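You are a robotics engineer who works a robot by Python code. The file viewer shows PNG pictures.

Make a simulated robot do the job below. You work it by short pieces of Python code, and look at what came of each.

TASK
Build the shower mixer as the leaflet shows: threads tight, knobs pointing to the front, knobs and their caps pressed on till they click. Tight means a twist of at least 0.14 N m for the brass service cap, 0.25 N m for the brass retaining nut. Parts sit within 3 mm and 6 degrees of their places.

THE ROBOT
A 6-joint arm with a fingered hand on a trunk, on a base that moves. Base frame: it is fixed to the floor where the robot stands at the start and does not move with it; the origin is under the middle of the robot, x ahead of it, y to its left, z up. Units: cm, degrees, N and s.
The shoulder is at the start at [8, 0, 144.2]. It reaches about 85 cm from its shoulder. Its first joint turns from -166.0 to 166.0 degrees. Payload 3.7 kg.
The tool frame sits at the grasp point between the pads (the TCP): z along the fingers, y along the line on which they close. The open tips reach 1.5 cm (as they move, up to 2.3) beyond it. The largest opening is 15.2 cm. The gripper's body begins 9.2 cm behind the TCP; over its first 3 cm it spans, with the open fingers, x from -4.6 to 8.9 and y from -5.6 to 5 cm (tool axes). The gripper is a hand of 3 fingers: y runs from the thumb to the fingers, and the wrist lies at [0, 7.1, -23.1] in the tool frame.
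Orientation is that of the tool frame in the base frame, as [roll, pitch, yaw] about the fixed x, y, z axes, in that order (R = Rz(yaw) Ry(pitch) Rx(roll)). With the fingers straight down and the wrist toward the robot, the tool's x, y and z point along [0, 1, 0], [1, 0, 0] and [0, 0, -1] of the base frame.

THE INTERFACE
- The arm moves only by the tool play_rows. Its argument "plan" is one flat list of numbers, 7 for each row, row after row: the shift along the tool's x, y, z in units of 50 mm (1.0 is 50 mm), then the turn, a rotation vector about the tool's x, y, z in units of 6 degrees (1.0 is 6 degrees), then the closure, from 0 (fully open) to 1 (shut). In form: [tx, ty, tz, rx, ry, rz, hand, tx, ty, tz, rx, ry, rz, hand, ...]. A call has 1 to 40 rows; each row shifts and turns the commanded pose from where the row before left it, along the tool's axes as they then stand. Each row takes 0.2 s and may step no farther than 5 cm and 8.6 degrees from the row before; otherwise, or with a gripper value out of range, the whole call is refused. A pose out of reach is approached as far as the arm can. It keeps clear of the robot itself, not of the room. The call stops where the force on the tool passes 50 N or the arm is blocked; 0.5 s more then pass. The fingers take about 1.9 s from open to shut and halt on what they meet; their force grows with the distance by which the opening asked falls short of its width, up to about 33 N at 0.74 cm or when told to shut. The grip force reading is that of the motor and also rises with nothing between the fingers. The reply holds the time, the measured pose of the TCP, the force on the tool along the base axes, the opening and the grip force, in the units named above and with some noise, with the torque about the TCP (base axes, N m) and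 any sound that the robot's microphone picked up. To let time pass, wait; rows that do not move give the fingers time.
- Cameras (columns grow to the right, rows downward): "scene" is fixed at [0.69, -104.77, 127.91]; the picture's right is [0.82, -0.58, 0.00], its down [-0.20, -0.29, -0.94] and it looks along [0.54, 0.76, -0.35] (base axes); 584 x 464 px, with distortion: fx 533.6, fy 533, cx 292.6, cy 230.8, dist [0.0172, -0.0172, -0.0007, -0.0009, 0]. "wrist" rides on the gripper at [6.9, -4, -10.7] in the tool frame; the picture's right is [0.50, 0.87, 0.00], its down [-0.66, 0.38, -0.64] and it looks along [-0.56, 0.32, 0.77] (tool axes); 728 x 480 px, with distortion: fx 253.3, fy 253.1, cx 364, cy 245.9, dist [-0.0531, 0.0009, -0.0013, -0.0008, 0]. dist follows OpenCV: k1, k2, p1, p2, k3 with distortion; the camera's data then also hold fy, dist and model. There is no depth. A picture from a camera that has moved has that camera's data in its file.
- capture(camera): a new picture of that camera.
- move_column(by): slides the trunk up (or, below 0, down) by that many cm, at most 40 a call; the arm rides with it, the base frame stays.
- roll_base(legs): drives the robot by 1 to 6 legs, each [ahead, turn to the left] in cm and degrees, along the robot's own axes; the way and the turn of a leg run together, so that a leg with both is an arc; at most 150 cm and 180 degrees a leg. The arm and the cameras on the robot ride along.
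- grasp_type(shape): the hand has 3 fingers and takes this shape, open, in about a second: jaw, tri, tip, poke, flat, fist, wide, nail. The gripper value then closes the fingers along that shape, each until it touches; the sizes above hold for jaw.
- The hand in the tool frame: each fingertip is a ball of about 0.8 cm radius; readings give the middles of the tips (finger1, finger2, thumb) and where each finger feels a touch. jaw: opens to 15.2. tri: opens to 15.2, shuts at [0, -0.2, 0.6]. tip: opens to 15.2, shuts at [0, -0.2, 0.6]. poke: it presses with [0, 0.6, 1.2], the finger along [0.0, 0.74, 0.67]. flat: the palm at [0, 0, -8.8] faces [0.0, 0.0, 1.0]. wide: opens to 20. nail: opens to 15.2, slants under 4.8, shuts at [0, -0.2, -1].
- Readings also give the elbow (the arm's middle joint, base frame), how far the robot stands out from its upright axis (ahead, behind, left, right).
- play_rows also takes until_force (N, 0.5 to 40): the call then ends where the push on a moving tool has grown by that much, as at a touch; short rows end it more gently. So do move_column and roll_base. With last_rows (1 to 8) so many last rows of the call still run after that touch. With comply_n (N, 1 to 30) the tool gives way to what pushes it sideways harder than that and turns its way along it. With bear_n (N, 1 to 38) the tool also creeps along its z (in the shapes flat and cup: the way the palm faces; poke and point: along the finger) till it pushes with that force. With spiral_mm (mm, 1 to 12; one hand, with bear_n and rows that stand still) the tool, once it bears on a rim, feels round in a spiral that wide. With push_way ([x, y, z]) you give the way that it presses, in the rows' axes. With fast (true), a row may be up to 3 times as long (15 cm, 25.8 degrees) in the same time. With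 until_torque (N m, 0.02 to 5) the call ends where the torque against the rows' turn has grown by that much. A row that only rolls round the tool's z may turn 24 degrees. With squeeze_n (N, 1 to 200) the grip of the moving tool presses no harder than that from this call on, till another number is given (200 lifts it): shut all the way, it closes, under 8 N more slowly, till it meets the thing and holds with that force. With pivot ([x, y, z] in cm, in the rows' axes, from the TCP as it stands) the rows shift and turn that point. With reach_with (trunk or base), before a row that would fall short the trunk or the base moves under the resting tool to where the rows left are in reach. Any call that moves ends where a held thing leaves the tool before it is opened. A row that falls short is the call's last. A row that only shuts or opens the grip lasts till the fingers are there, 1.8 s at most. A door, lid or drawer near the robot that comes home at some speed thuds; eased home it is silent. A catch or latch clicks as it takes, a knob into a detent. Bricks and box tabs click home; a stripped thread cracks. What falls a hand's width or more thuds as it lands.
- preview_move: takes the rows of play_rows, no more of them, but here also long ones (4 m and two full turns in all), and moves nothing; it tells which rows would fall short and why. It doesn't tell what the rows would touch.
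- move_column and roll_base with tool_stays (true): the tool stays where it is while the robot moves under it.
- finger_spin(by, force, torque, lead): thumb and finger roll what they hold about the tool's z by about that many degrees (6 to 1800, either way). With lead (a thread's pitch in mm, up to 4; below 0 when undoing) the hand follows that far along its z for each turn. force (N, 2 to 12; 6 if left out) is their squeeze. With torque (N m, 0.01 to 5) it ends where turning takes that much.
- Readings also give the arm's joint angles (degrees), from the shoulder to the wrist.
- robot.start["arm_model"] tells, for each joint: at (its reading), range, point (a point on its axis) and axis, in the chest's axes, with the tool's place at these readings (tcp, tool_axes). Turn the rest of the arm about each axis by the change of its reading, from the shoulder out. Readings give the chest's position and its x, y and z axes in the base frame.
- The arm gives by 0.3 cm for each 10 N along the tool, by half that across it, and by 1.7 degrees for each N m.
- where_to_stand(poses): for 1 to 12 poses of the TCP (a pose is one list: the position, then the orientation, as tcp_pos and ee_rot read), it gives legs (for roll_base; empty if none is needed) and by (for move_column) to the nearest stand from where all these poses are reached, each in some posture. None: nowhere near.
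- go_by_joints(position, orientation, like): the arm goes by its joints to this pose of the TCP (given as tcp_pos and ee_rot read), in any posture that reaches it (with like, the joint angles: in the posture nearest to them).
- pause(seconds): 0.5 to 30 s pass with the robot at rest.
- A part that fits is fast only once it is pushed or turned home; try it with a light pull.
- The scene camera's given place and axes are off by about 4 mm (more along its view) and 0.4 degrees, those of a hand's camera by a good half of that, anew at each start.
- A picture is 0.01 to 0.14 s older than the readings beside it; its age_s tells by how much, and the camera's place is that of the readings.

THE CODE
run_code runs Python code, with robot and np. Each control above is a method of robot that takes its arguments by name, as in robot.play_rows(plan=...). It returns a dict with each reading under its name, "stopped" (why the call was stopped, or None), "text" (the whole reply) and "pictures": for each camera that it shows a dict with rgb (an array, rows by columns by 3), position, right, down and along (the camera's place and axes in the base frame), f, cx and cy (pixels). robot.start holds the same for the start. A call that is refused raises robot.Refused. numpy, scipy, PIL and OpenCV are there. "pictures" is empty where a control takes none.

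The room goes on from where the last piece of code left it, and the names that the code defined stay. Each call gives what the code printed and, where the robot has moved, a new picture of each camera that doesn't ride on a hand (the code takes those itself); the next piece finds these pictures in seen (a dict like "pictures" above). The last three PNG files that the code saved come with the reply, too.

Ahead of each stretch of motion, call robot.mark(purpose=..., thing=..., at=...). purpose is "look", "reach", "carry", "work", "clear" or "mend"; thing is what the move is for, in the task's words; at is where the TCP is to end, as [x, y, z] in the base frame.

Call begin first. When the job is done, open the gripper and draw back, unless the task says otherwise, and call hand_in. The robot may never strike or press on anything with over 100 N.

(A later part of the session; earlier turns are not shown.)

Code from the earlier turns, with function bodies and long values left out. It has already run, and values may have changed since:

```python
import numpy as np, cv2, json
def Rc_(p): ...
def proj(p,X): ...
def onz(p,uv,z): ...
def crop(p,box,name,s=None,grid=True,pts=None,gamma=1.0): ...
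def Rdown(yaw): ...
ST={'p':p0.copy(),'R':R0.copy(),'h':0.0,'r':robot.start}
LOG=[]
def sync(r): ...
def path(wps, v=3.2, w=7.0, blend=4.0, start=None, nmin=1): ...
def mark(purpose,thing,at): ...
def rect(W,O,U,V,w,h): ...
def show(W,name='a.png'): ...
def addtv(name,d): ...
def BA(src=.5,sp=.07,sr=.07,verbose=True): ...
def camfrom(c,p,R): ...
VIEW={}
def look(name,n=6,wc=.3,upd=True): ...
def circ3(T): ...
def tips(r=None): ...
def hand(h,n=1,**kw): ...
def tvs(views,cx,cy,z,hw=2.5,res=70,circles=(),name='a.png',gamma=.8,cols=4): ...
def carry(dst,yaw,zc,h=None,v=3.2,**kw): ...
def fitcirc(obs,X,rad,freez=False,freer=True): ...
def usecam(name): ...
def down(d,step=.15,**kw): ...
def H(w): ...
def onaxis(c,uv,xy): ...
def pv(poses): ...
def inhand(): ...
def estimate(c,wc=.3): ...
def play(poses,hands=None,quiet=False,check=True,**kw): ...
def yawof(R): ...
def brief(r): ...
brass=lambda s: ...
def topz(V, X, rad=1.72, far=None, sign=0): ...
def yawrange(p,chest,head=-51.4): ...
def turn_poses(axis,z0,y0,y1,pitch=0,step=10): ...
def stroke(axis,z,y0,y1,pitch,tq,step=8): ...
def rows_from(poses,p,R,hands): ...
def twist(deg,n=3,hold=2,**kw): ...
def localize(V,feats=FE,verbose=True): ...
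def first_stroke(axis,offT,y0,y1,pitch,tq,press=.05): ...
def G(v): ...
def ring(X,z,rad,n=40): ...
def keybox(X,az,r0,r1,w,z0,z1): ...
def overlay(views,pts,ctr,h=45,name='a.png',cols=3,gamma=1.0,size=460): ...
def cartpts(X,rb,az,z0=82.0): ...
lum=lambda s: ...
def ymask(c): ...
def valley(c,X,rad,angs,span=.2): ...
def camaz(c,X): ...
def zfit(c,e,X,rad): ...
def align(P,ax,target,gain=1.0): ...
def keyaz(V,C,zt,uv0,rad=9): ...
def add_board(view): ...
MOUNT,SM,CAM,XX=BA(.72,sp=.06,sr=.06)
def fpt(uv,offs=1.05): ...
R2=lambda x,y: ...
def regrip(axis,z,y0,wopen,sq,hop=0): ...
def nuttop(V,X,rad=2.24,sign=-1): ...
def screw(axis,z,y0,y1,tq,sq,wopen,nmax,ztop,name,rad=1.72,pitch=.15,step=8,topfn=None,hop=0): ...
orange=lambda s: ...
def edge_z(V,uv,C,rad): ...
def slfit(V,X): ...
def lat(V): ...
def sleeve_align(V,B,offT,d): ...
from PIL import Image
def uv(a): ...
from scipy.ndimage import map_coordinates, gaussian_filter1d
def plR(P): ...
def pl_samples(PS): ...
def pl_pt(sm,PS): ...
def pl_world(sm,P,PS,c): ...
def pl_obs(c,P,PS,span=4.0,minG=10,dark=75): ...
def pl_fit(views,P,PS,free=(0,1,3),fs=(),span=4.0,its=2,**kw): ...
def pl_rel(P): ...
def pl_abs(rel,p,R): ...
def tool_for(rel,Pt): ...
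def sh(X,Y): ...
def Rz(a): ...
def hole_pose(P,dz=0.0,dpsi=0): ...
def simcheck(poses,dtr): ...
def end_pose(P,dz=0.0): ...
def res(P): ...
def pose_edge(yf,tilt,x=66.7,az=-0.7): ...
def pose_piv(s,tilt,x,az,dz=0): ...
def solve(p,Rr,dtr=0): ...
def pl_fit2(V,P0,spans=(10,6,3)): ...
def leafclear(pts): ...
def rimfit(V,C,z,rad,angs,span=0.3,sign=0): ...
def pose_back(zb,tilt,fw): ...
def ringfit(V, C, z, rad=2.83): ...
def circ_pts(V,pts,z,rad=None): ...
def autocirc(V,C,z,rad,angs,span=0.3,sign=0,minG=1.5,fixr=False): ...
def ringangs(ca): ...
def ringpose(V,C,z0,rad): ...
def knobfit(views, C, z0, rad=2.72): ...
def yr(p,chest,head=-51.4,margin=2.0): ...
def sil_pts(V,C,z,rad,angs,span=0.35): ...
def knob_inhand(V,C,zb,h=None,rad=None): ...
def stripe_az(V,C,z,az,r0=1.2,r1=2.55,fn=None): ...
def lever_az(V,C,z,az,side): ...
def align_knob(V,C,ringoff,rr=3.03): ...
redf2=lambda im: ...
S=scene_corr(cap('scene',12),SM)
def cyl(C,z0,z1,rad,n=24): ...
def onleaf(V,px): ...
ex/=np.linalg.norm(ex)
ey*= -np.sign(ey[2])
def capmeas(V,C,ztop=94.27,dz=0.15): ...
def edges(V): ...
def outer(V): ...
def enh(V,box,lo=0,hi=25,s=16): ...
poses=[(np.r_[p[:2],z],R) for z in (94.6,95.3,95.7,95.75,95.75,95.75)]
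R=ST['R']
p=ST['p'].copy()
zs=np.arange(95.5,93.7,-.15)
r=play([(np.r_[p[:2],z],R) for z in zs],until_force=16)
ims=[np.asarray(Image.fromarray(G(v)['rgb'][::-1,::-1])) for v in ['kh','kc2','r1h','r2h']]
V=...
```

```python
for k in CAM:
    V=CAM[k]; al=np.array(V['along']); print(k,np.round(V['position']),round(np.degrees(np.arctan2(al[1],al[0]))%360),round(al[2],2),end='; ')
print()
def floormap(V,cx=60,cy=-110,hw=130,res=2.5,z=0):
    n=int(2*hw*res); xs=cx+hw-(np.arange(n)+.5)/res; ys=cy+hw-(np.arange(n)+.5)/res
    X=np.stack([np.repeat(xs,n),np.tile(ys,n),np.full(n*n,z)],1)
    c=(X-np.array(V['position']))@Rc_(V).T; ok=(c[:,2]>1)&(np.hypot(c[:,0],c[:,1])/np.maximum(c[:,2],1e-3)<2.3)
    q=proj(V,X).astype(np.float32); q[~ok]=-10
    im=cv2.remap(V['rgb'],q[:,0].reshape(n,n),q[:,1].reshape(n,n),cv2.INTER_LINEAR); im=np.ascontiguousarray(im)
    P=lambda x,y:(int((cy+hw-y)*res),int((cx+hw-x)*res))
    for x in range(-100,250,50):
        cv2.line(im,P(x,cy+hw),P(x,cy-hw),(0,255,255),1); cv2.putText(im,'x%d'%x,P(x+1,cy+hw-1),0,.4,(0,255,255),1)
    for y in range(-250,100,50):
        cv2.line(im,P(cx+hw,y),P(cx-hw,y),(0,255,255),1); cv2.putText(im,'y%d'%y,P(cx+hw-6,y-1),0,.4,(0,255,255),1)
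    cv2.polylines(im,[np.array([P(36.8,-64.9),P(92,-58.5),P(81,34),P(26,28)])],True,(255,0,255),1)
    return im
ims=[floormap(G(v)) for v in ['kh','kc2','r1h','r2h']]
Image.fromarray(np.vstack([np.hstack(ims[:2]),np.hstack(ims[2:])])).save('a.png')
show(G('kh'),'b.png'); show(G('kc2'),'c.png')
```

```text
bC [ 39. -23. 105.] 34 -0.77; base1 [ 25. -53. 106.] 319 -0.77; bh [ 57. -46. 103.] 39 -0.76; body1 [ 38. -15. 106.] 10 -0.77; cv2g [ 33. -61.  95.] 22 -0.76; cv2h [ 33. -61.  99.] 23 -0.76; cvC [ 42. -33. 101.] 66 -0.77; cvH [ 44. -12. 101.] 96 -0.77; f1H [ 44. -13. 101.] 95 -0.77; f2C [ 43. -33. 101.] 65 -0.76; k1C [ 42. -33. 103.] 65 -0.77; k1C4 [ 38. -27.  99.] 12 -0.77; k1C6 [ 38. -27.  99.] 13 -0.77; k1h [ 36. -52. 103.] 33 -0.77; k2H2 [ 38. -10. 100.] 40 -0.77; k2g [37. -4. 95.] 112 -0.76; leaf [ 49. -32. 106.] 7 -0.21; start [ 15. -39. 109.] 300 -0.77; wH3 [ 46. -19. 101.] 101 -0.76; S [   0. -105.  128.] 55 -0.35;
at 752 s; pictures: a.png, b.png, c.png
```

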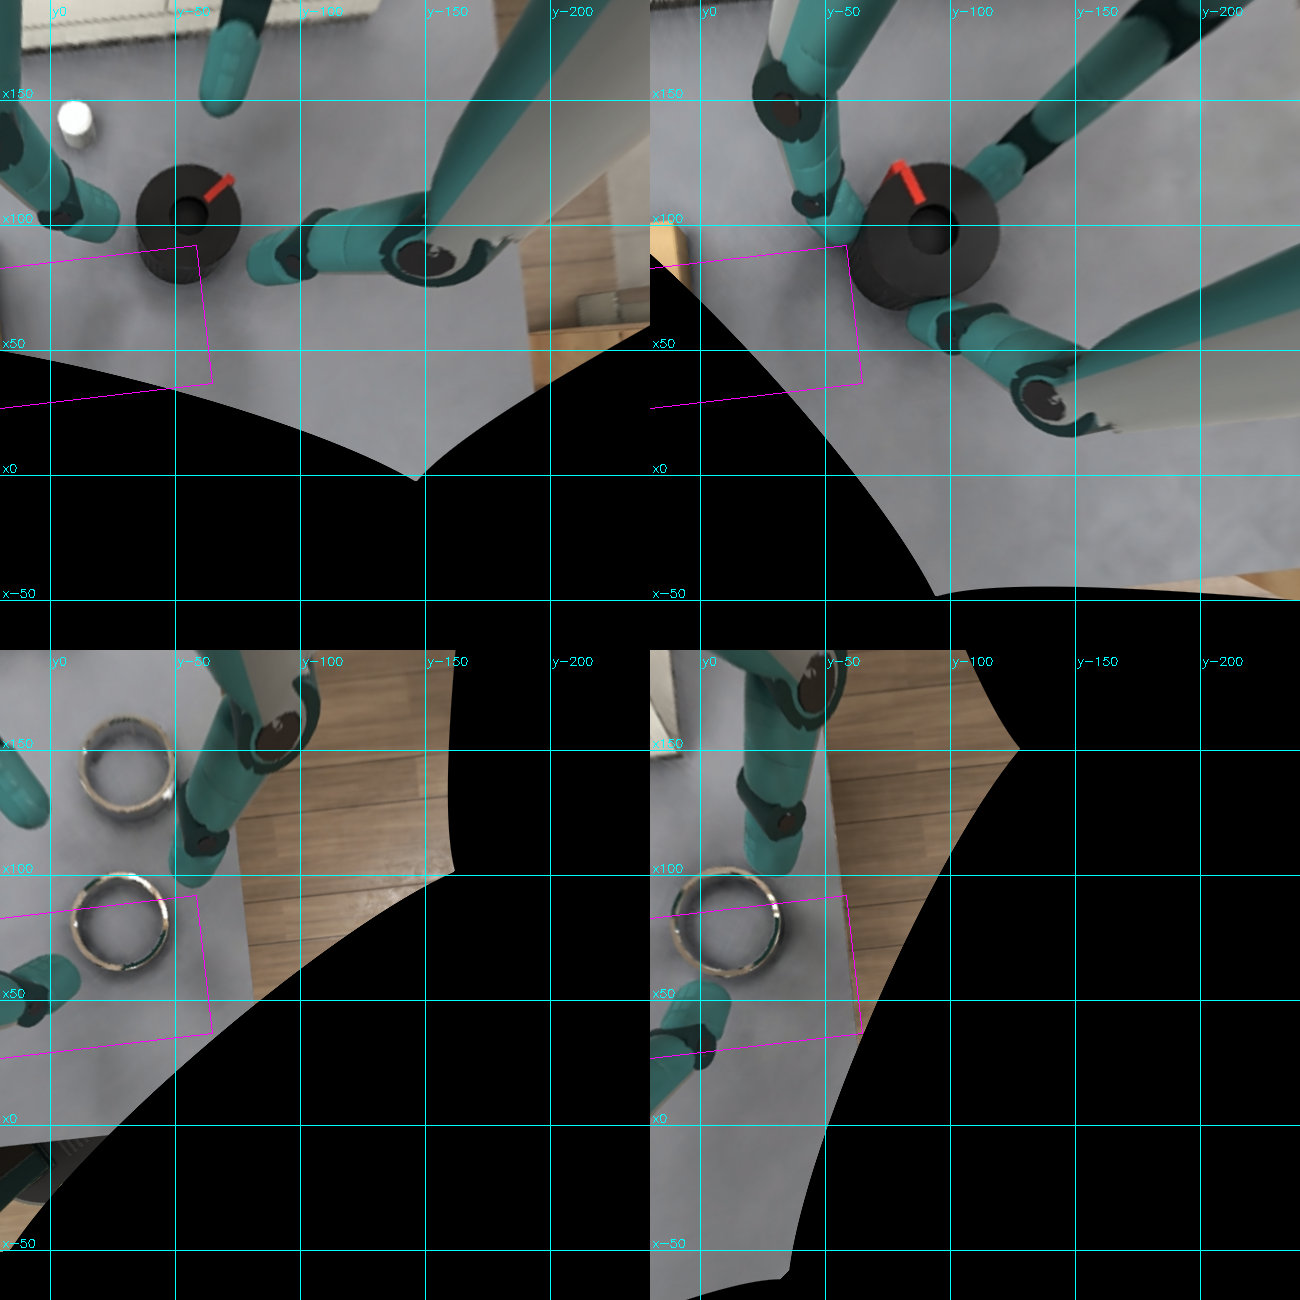

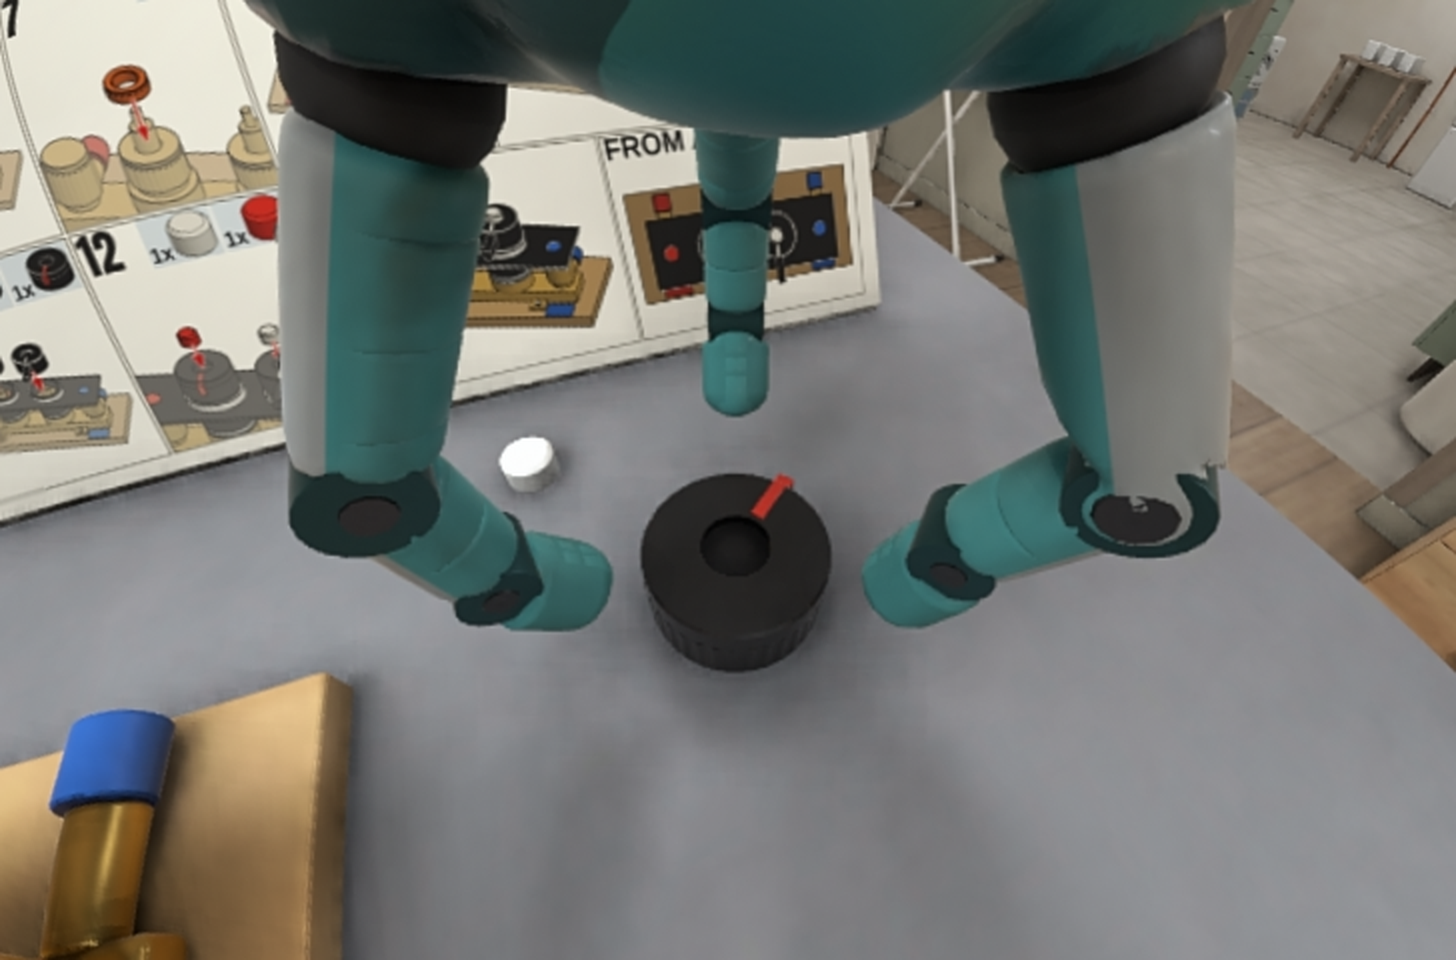

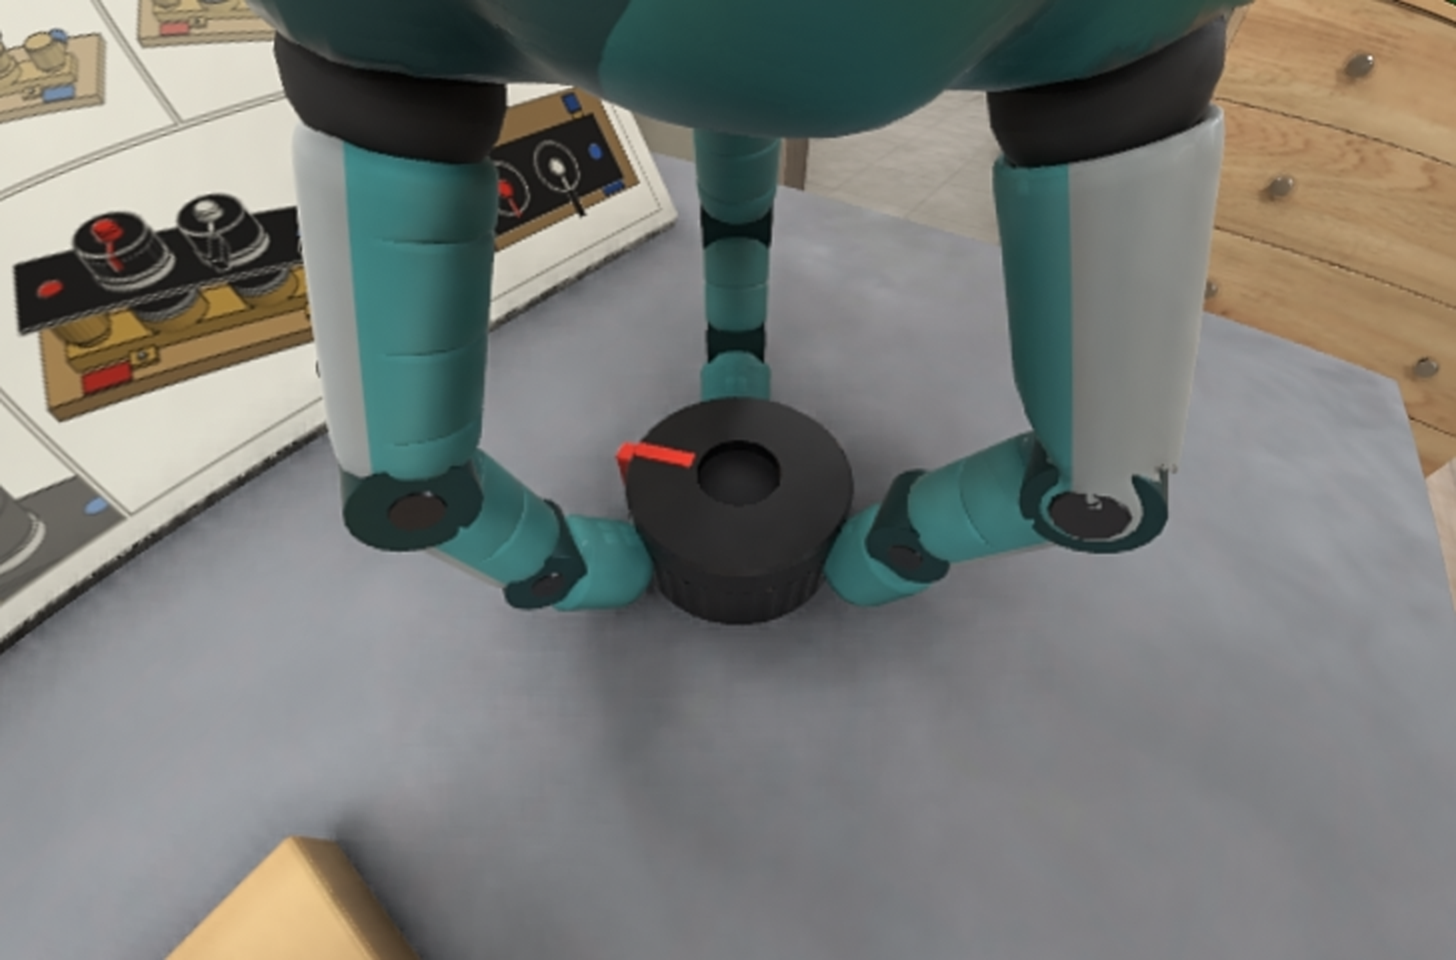

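```python
ims=[floormap(G(v),cx=40,cy=-90,hw=110,res=3) for v in ['start','base1','cv2h']]+[floormap(S,cx=40,cy=-90,hw=110,res=3)]
Image.fromarray(np.vstack([np.hstack(ims[:2]),np.hstack(ims[2:])])).save('a.png')
show(G('start'),'b.png'); show(G('base1'),'c.png')
```

```text
at 752 s; pictures: a.png, b.png, c.png
```

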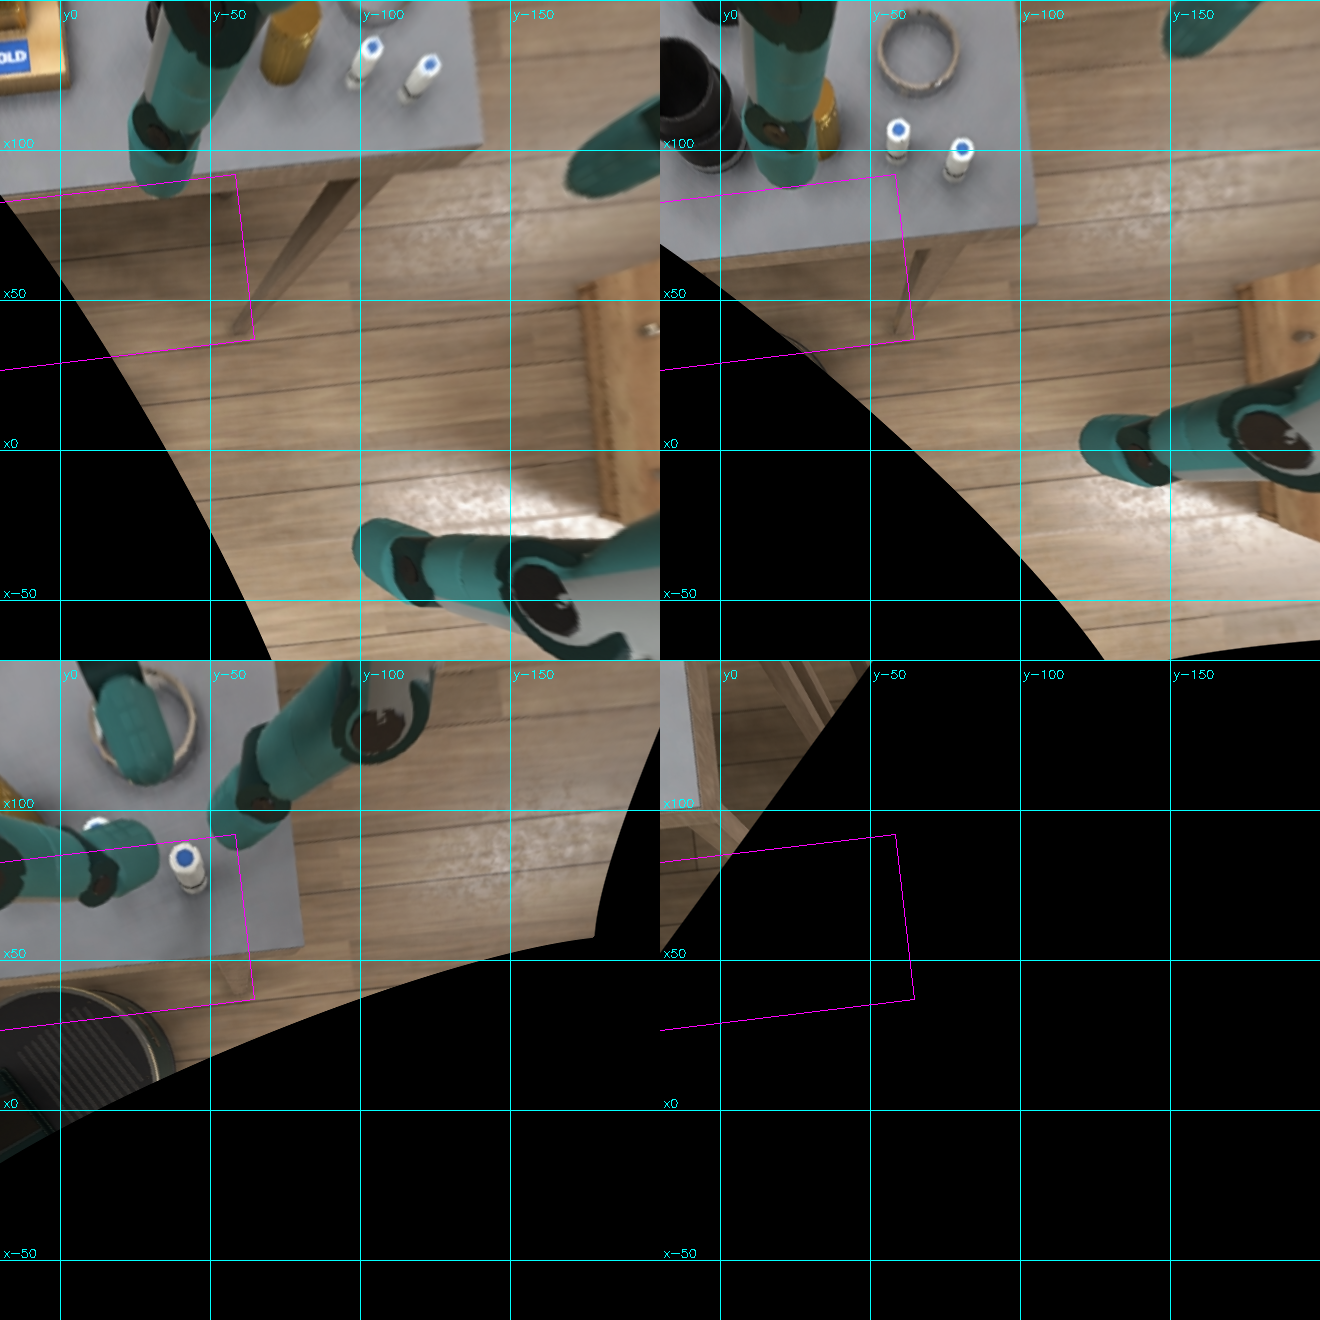

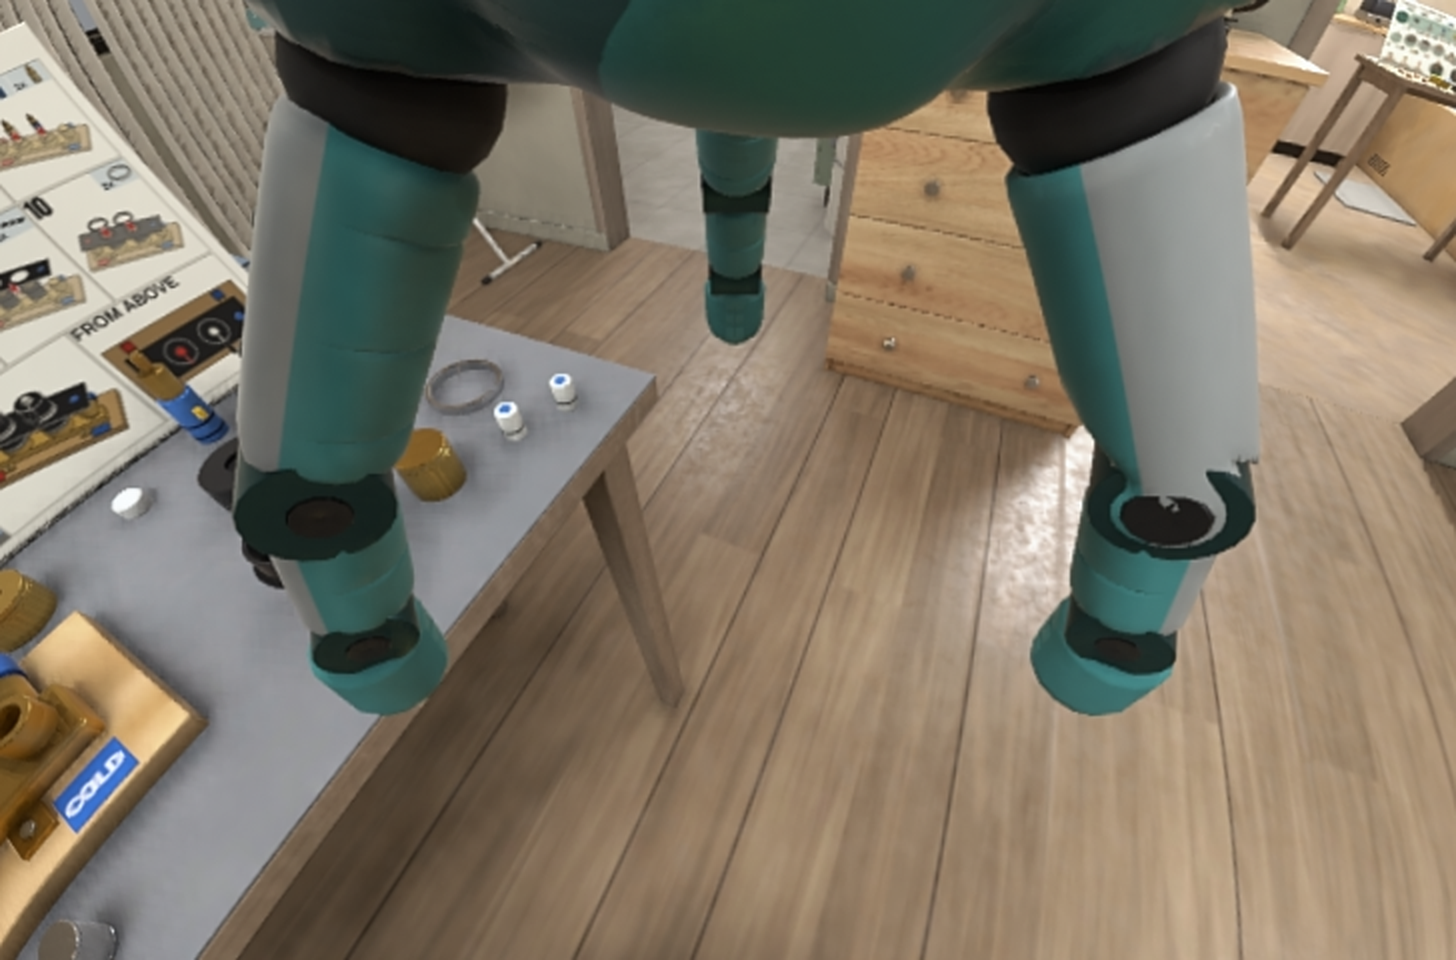

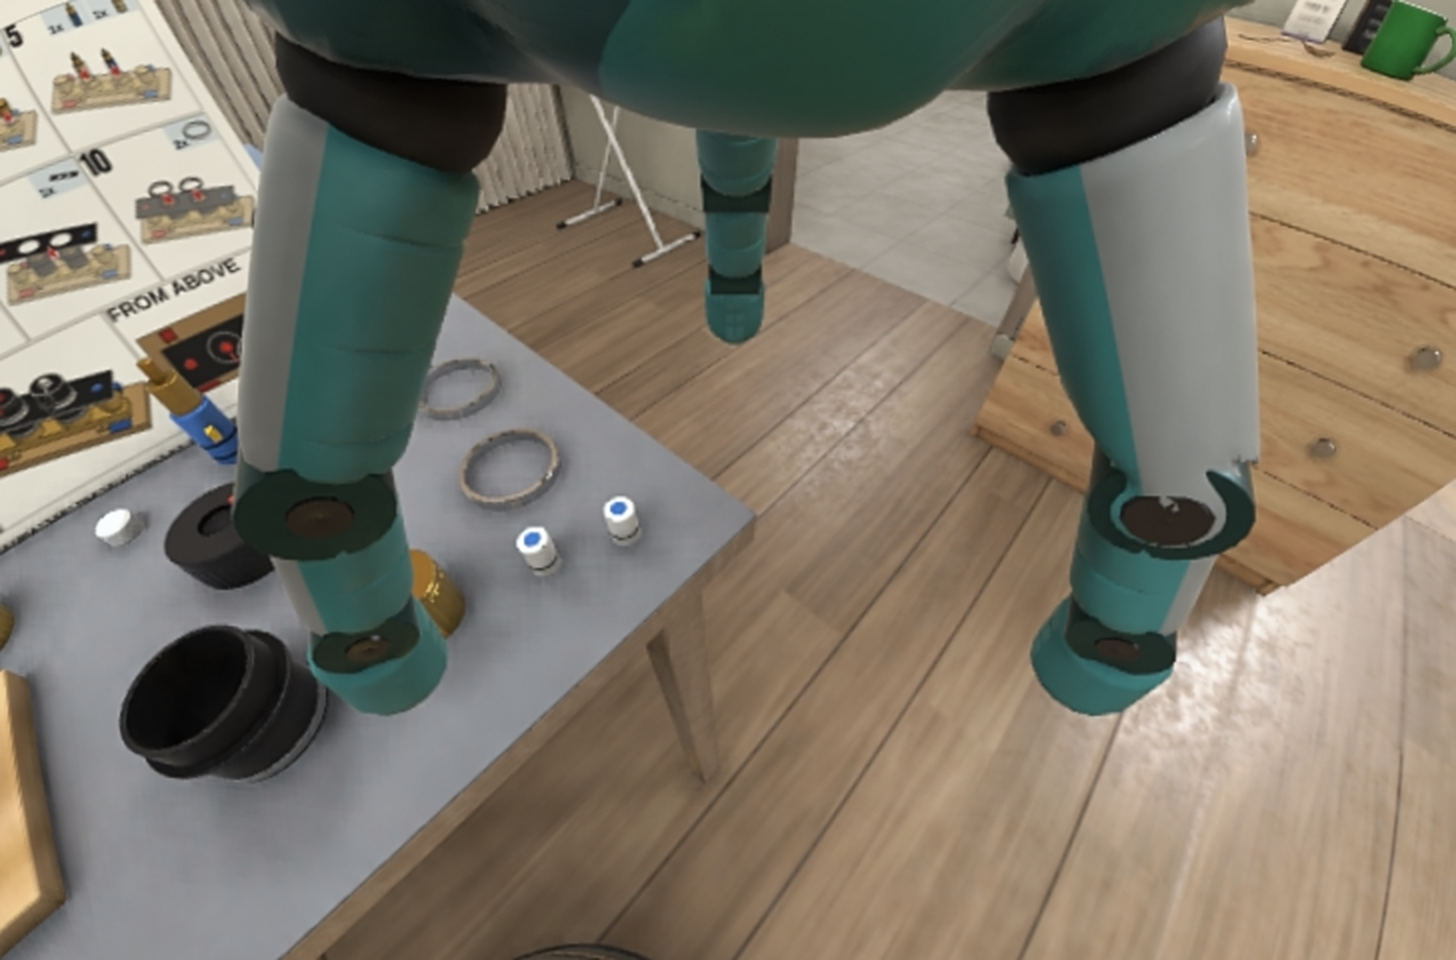

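```python
def planemap(V,cx,cy,hw,res,z):
    n=int(2*hw*res); xs=cx+hw-(np.arange(n)+.5)/res; ys=cy+hw-(np.arange(n)+.5)/res
    X=np.stack([np.repeat(xs,n),np.tile(ys,n),np.full(n*n,z)],1)
    c=(X-np.array(V['position']))@Rc_(V).T; ok=(c[:,2]>1)&(np.hypot(c[:,0],c[:,1])/np.maximum(c[:,2],1e-3)<2.3)
    q=proj(V,X).astype(np.float32); q[~ok]=-10
    im=cv2.remap(V['rgb'],q[:,0].reshape(n,n),q[:,1].reshape(n,n),cv2.INTER_LINEAR); im=np.ascontiguousarray((255*(im/255.)**.6).astype(np.uint8))
    P=lambda x,y:(int((cy+hw-y)*res),int((cx+hw-x)*res))
    A=Rz(-51.4)[:2,:2]; b=np.array([12.75,-13.43])
    for s in range(-30,31,10):
        cv2.line(im,P(*(b+A@[s,-30])),P(*(b+A@[s,30])),(0,255,255) if s else (255,255,0),1); cv2.line(im,P(*(b+A@[-30,s])),P(*(b+A@[30,s])),(0,255,255) if s else (255,0,0),1)
    return im
ims=[planemap(G(v),8,-8,40,5.4,z) for v,z in [('wcC',80),('kH6',80),('r1h',80),('s_now',80),('wcC',18),('cv2h',18)]]
Image.fromarray(np.vstack([np.hstack(ims[:3]),np.hstack(ims[3:])])).save('a.png')
print(robot.start['pictures'].keys()); Image.fromarray(robot.start['pictures']['scene']['rgb']).resize((1168,928)).save('b.png')
```

```text
dict_keys(['scene', 'wrist'])
at 752 s; pictures: a.png, b.png
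```

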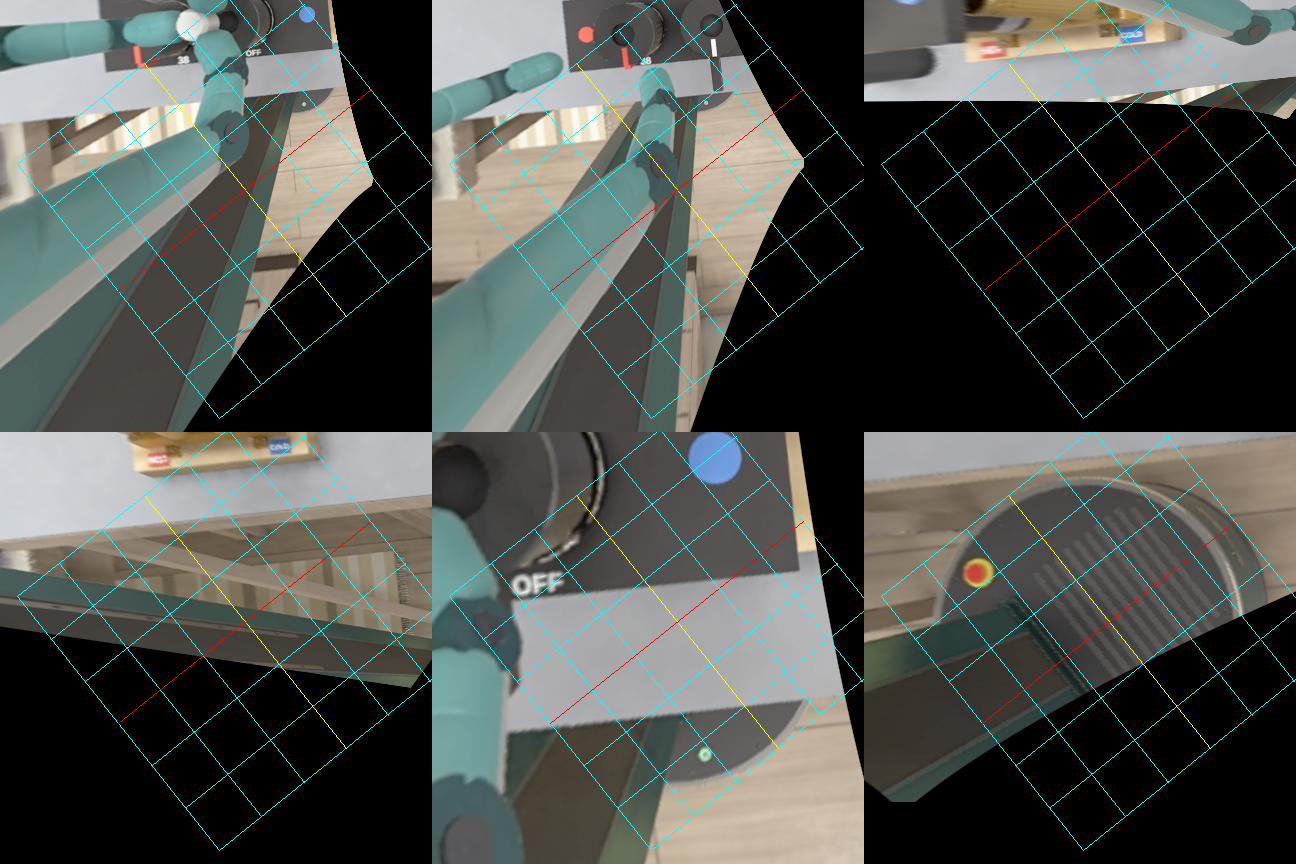

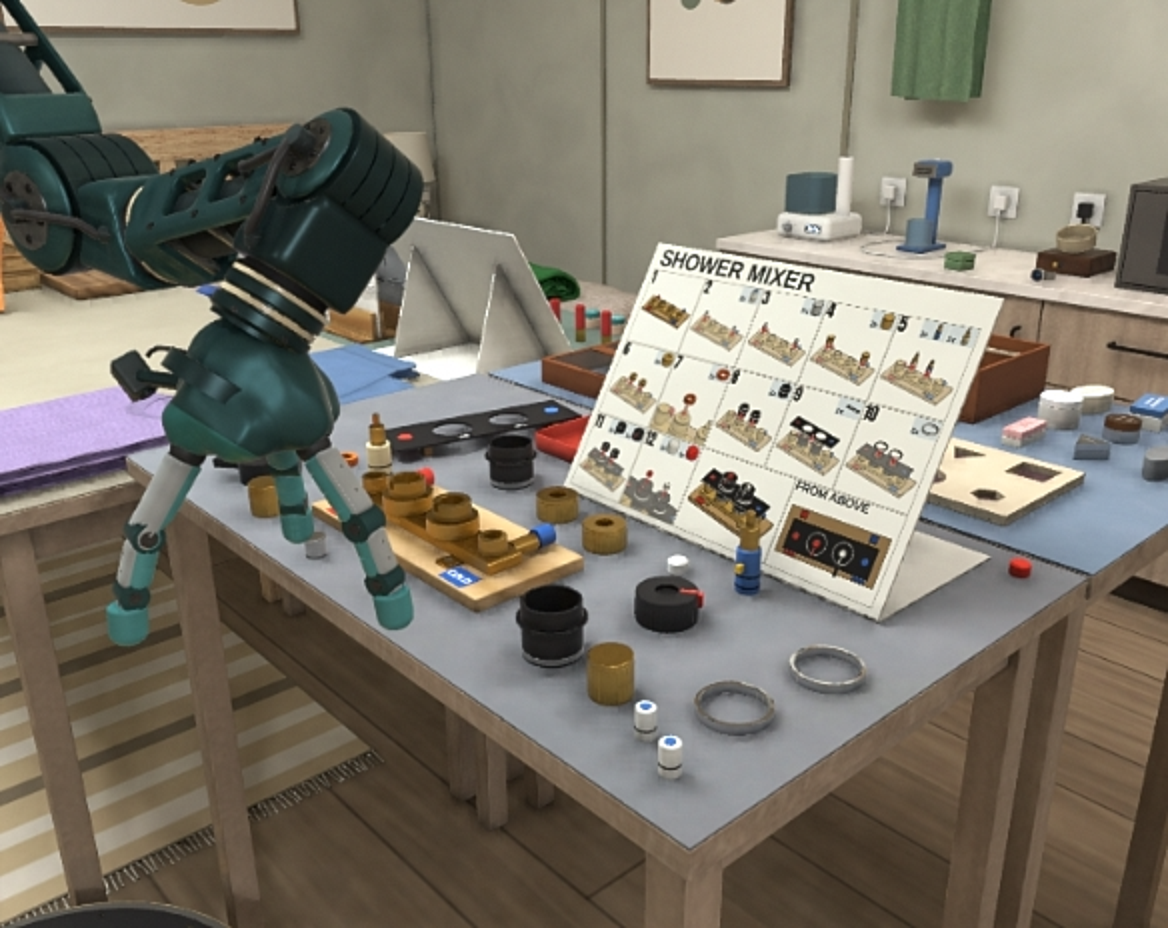

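```python
mark('clear','white cap',[45.3,-19.05,99])
poses=path([([45.3,-19.05,99.0],Rdown(248))],v=1.6); r=play(poses,[1]+[H(3.2)]*(len(poses)-1))
V=look('wcC9',12); u=proj(V,[45.25,-19.05,94.6])[0]
crop(V,(u[0]-55,u[1]-50,u[0]+55,u[1]+50),'a.png',gamma=.6,pts=proj(V,cyl((45.25,-19.05),94.27,94.9,1.0)))
def simlegs(legs,b0,h0,tcp_local):
    b=np.array(b0,float); h=h0; out=[]
    for d,t in legs:
        for i in range(40):
            b=b+uv(h+t/80)*d/40; h+=t/40; out.append((b.copy(),h))
    A0,B0=np.array([36.8,-64.9]),np.array([26,28]); ex=uv(6.6); ey=uv(96.6)
    def tabd(q):
        s=(q-A0)@ex; t=(q-A0)@ey; return np.hypot(max(-s,0,s-55.5),max(-t,0,t-93.5))
    res=[]
    for b,h in out:
        A=Rz(h)[:2,:2]; col=min(tabd(b+A@[x,y]) for x in(-11,-19,-27) for y in(-10.5,10.5))
        leg=min(np.linalg.norm(b-np.array(L))-3.2-30.4 for L in[(41.2,-59.8),(87,-55),(30.5,23.5)])
        t=b+A@tcp_local[:2]; lf=leafclear(np.array([[t[0],t[1],tcp_local[2]+k] for k in(0,5,10)]))
        res.append((col,leg,lf))
    res=np.array(res); print('min col/leg/leaf',res.min(0).round(1),'at',res.argmin(0),'end',out[-1][0].round(1),round(out[-1][1],1),'tcp',t.round(1))
    return out
b0=np.array([12.75,-13.43]); tl=np.r_[Rz(-51.4)[:2,:2].T@(ST['p'][:2]-b0),99]
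for legs in ([[0,-38],[36,-22],[94,137]],[[0,-39],[20,-19],[16,0],[93,134]],[[0,-39],[20,-20],[16,-2],[95,137]]):
    o=simlegs(legs,b0,-51.4,tl); b,h=o[-1]; sh_=b+8*uv(h); d=np.array([86.5,-54.65])-sh_; print('   r',np.linalg.norm(d).round(1),'az',np.degrees(np.arctan2(d[1],d[0])).round(),yr((86.5,-54.65,81.8),[b[0],b[1],144.9],head=h))
```

```text
time: 753.8 | tcp_pos: [45.25, -19.13, 99.03] | ee_rot: [180.0, 0.0, -111.9] | force: [0.1, -0.2, 0.2] | torque: [0.02, -0.01, 0.03] | grip_width: 3.06 | grasp_force: 0.0 | joint angles: [-60.2, -10.2, 0.0, 133.3, -19.0, -87.5, -154.8] | joints allow a turn about the tool's z of: [50.0, -10.0]
  ST [ 45.3  -19.05  99.  ] yaw 248.0
look wcC9 cam-cmd [-0.02 -0.05 -0.02] tcp-cmd [-0.05 -0.08  0.03] rot [0.06 0.03 0.1 ]
min col/leg/leaf [ 3.5  3.  16.8] at [ 54  77 119] end [ 59.9 -98.4] 25.6 tcp [ 72.7 -68. ]
   r 44.7 az 64.0 (241, 328)
min col/leg/leaf [ 2.1  5.4 16.4] at [ 68 116 159] end [ 58.1 -97.5] 24.6 tcp [ 71.4 -67.3]
   r 44.8 az 62.0 (240, 326)
min col/leg/leaf [ 1.9  6.  18.4] at [ 68 111 159] end [ 56.6 -99.2] 24.6 tcp [ 70. -69.]
   r 47.0 az 61.0 (256, 325)
at 754 s; pictures: scene, a.png
```

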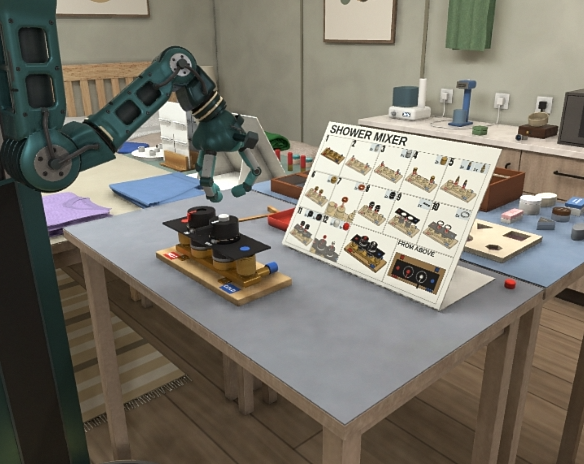

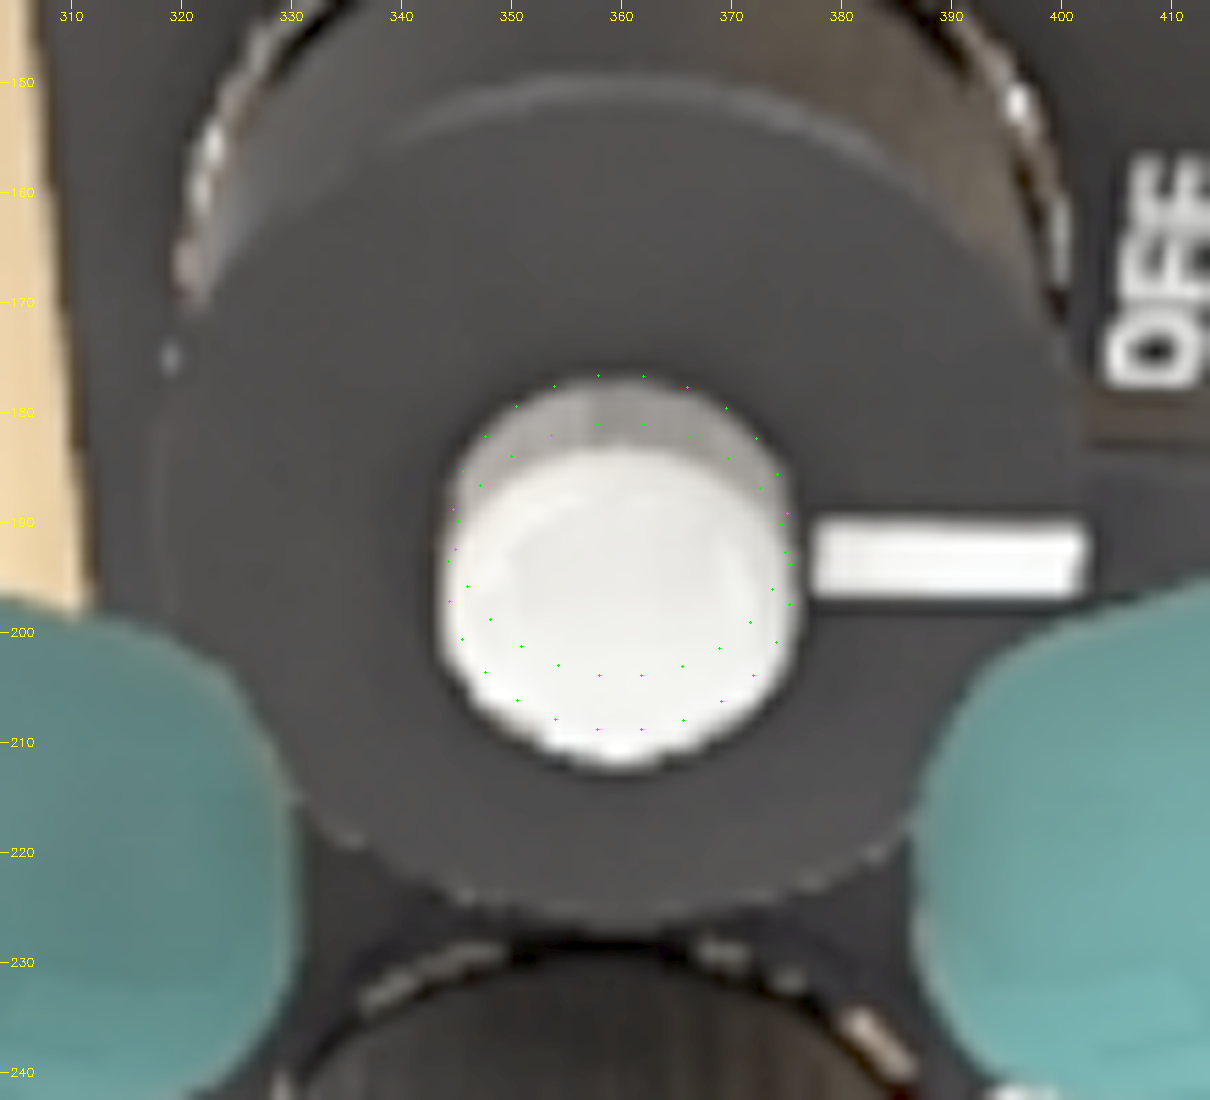

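```python
def coledges(V,r0,r1,c0=357,c1=362,th=1.0):
    g=V['rgb'].astype(float).mean(2); col=g[r0:r1,c0:c1].mean(1); gr=gaussian_filter1d(col,.7,order=1)
    pk=[i for i in range(1,len(gr)-1) if abs(gr[i])>=abs(gr[i-1]) and abs(gr[i])>abs(gr[i+1]) and abs(gr[i])>th]
    return [(round(float(r0+i+.5*(abs(gr[i-1])-abs(gr[i+1]))/(abs(gr[i-1])-2*abs(gr[i])+abs(gr[i+1]))),2),round(float(gr[i]),1)) for i in pk]
def hgt(V,row0,z0,row1,u=359.5):
    X=onz(V,(u,row0),z0); zs=np.arange(z0-1,z0+2,.01); rows=proj(V,np.c_[np.tile(X[:2],(len(zs),1)),zs])[:,1]; return round(float(np.interp(row1,rows,zs)-z0),3)
print('C9',coledges(VIEW['wcC9'],140,232))
print('table side',hgt(VIEW['wcg'],219.55,81.9,232.37),'before press',hgt(VIEW['wcC6'],220.53,94.27,232.13))
e=coledges(VIEW['wcC9'],172,190,th=8); print(e,hgt(VIEW['wcC9'],e[0][0],94.27,e[1][0]))
for k in ['kH5','kc2','kH6']: print(k,coledges(VIEW[k],190,265,th=.4))
Xf=onleaf(S,(368,243)); best=[]
for k in list(VIEW.keys()):
    Vv=G(k); c=(Xf-np.array(Vv['position']))@Rc_(Vv).T
    if c[2]>0 and abs(c[0]/c[2])<1.6 and abs(c[1]/c[2])<.9 and Vv['f']<300: best.append((round(float(np.linalg.norm(c)),1),k))
best.sort(); print(best[:12])
ks=[k for _,k in best[:10]]+['kc2','kh']
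ims=[rect(G(k),Xf-ex*3.5-ey*3.5,ex*7,ey*7,350,350) for k in ks]
Image.fromarray(np.vstack([np.hstack(ims[i:i+4]) for i in (0,4,8)]).astype(np.uint8)).save('b.png')
```

```text
C9 [(149.1, 10.0), (151.76, -6.1), (174.13, -2.5), (177.39, 29.4), (183.53, 38.2), (197.47, 1.9), (201.54, 2.2), (211.7, -83.7), (215.1, 2.6), (227.06, -15.3), (230.03, 5.3)]
table side 1.018 before press 0.933
[(177.39, 29.4), (183.53, 38.2)] 0.862
kH5 [(191.04, 12.4), (194.04, -10.3), (225.96, -6.1), (229.34, 0.5), (237.08, 0.8), (246.92, -1.9), (249.84, -1.1), (252.96, -3.2), (258.34, 7.8)]
kc2 [(191.26, 3.5), (195.56, 0.5), (222.48, 0.4), (226.07, -5.5), (229.26, 1.1), (236.75, 0.6), (242.22, -1.4), (247.47, -2.6), (254.09, -5.3), (259.23, 17.5)]
kH6 [(191.48, 0.5), (193.72, 0.8), (196.74, 0.6), (207.37, -2.0), (212.82, -4.9), (215.86, 12.8), (236.39, 2.7), (242.67, 0.5), (246.26, 0.5), (250.67, 0.6), (255.68, 0.4), (262.33, -1.2)]
[(13.8, 'wcc'), (13.8, 'wcg'), (14.8, 'wch'), (14.8, 'wch2'), (14.9, 'wcl'), (20.9, 'bc'), (20.9, 'bg'), (23.2, 'kc2'), (23.3, 'kg2'), (23.8, 'bh'), (25.6, 'kh'), (26.1, 'kc')]
at 754 s; pictures: b.png
```

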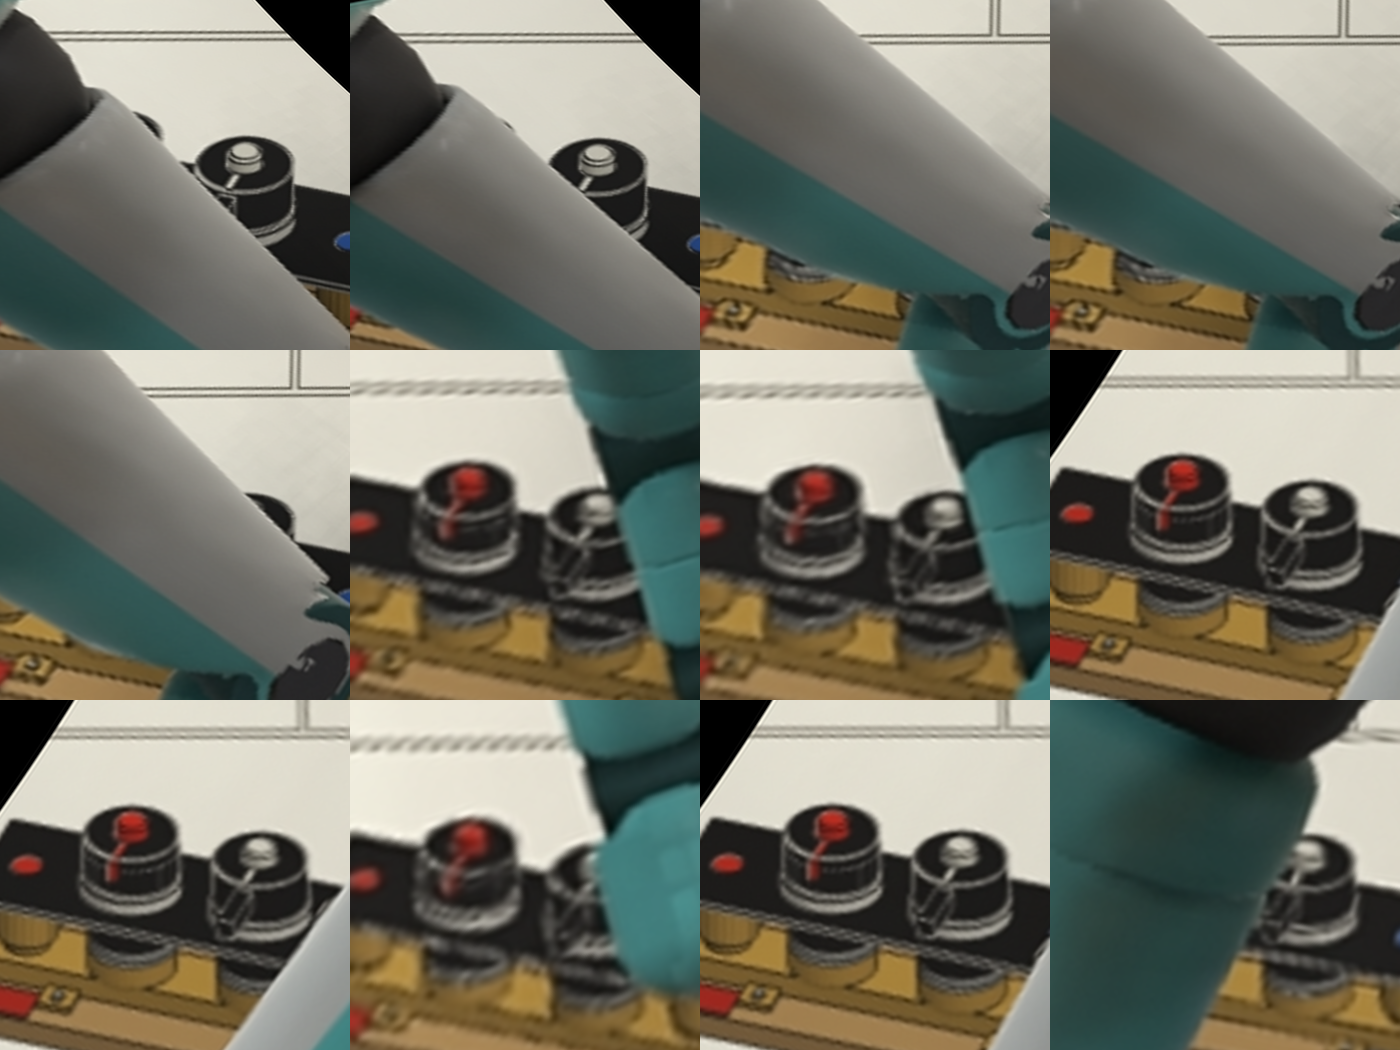

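```python
for legs in ([[-5,-40],[40,-19],[95,137]],[[-6,-42],[42,-16],[95,136]],[[-6,-43],[44,-14],[93,135]],[[-6,-43],[43,-15],[94,139]],[[-6,-44],[44,-13],[92,138]]):
    o=simlegs(legs,b0,-51.4,tl); b,h=o[-1]; sh_=b+8*uv(h); d=np.array([86.5,-54.65])-sh_; print('   r',np.linalg.norm(d).round(1),'az',np.degrees(np.arctan2(d[1],d[0])).round(),yr((86.5,-54.65,81.8),[b[0],b[1],144.9],head=h))
```

```text
min col/leg/leaf [ 4.6  4.  15.9] at [ 47  39 119] end [ 58.7 -97.3] 26.6 tcp [ 71.  -66.6]
   r 44.2 az 62.0 (234, 326)
min col/leg/leaf [ 4.1  3.3 16.6] at [ 39  39 119] end [ 58.4 -98. ] 26.6 tcp [ 70.7 -67.3]
   r 44.9 az 62.0 (240, 326)
min col/leg/leaf [ 3.6  3.3 17.5] at [ 39  39 119] end [ 57.5 -98.6] 26.6 tcp [ 69.8 -68. ]
   r 45.9 az 62.0 (248, 326)
min col/leg/leaf [ 3.6  3.3 15.4] at [ 39  39 119] end [ 57.9 -96.4] 29.6 tcp [ 68.6 -65.1]
   r 43.5 az 60.0 (227, 324)
min col/leg/leaf [ 3.1  3.3 15.5] at [ 39  39 119] end [ 57.1 -96.1] 29.6 tcp [ 67.8 -64.8]
   r 43.6 az 59.0 (227, 323)
at 754 s; pictures: none, as the robot has not moved
```

```python
RC=np.array([86.5,-54.65])
mark('reach','red cap',[RC[0],RC[1],84.6])
r=robot.roll_base(legs=[[-5,-40],[40,-19]]); LOG.append(r); sync(r); print(r['text'])
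o=simlegs([[-5,-40],[40,-19]],b0,-51.4,tl)
```

```text
time: 758.3
tcp_pos: [15.53, -78.57, 99.12]
ee_rot: [180.0, -0.1, -170.8]
force: [-1.0, -0.5, 0.2]
torque: [-0.02, -0.03, 0.01]
grip_width: 3.06
grasp_force: 0.1
shape: nail
fingertips: [[2.13, 1.15, -1.05], [-2.08, 1.26, -0.96], [0.01, -2.45, -0.98]]
joint angles: [-60.2, -10.2, 0.0, 133.4, -19.0, -87.6, -154.8]
elbow: [-0.88, -53.48, 110.69]
trunk travel left (down, up): [-81.0, 3.0]
robot x, y, heading: [3.7, -47.81, -110.4]
stands out: [34.2, 26.8, 30.4, 30.4]
chest position: [3.7, -47.67, 144.96]
chest axes: [[-0.3492, -0.937, 0.0018], [0.937, -0.3492, -0.0002], [0.0008, 0.0016, 1.0]]
min col/leg/leaf [ 4.6  4.  25.7] at [47 39  0] end [  3.7 -47.9] -110.4 tcp [ 15.6 -78.7]
at 758 s; pictures: scene
```

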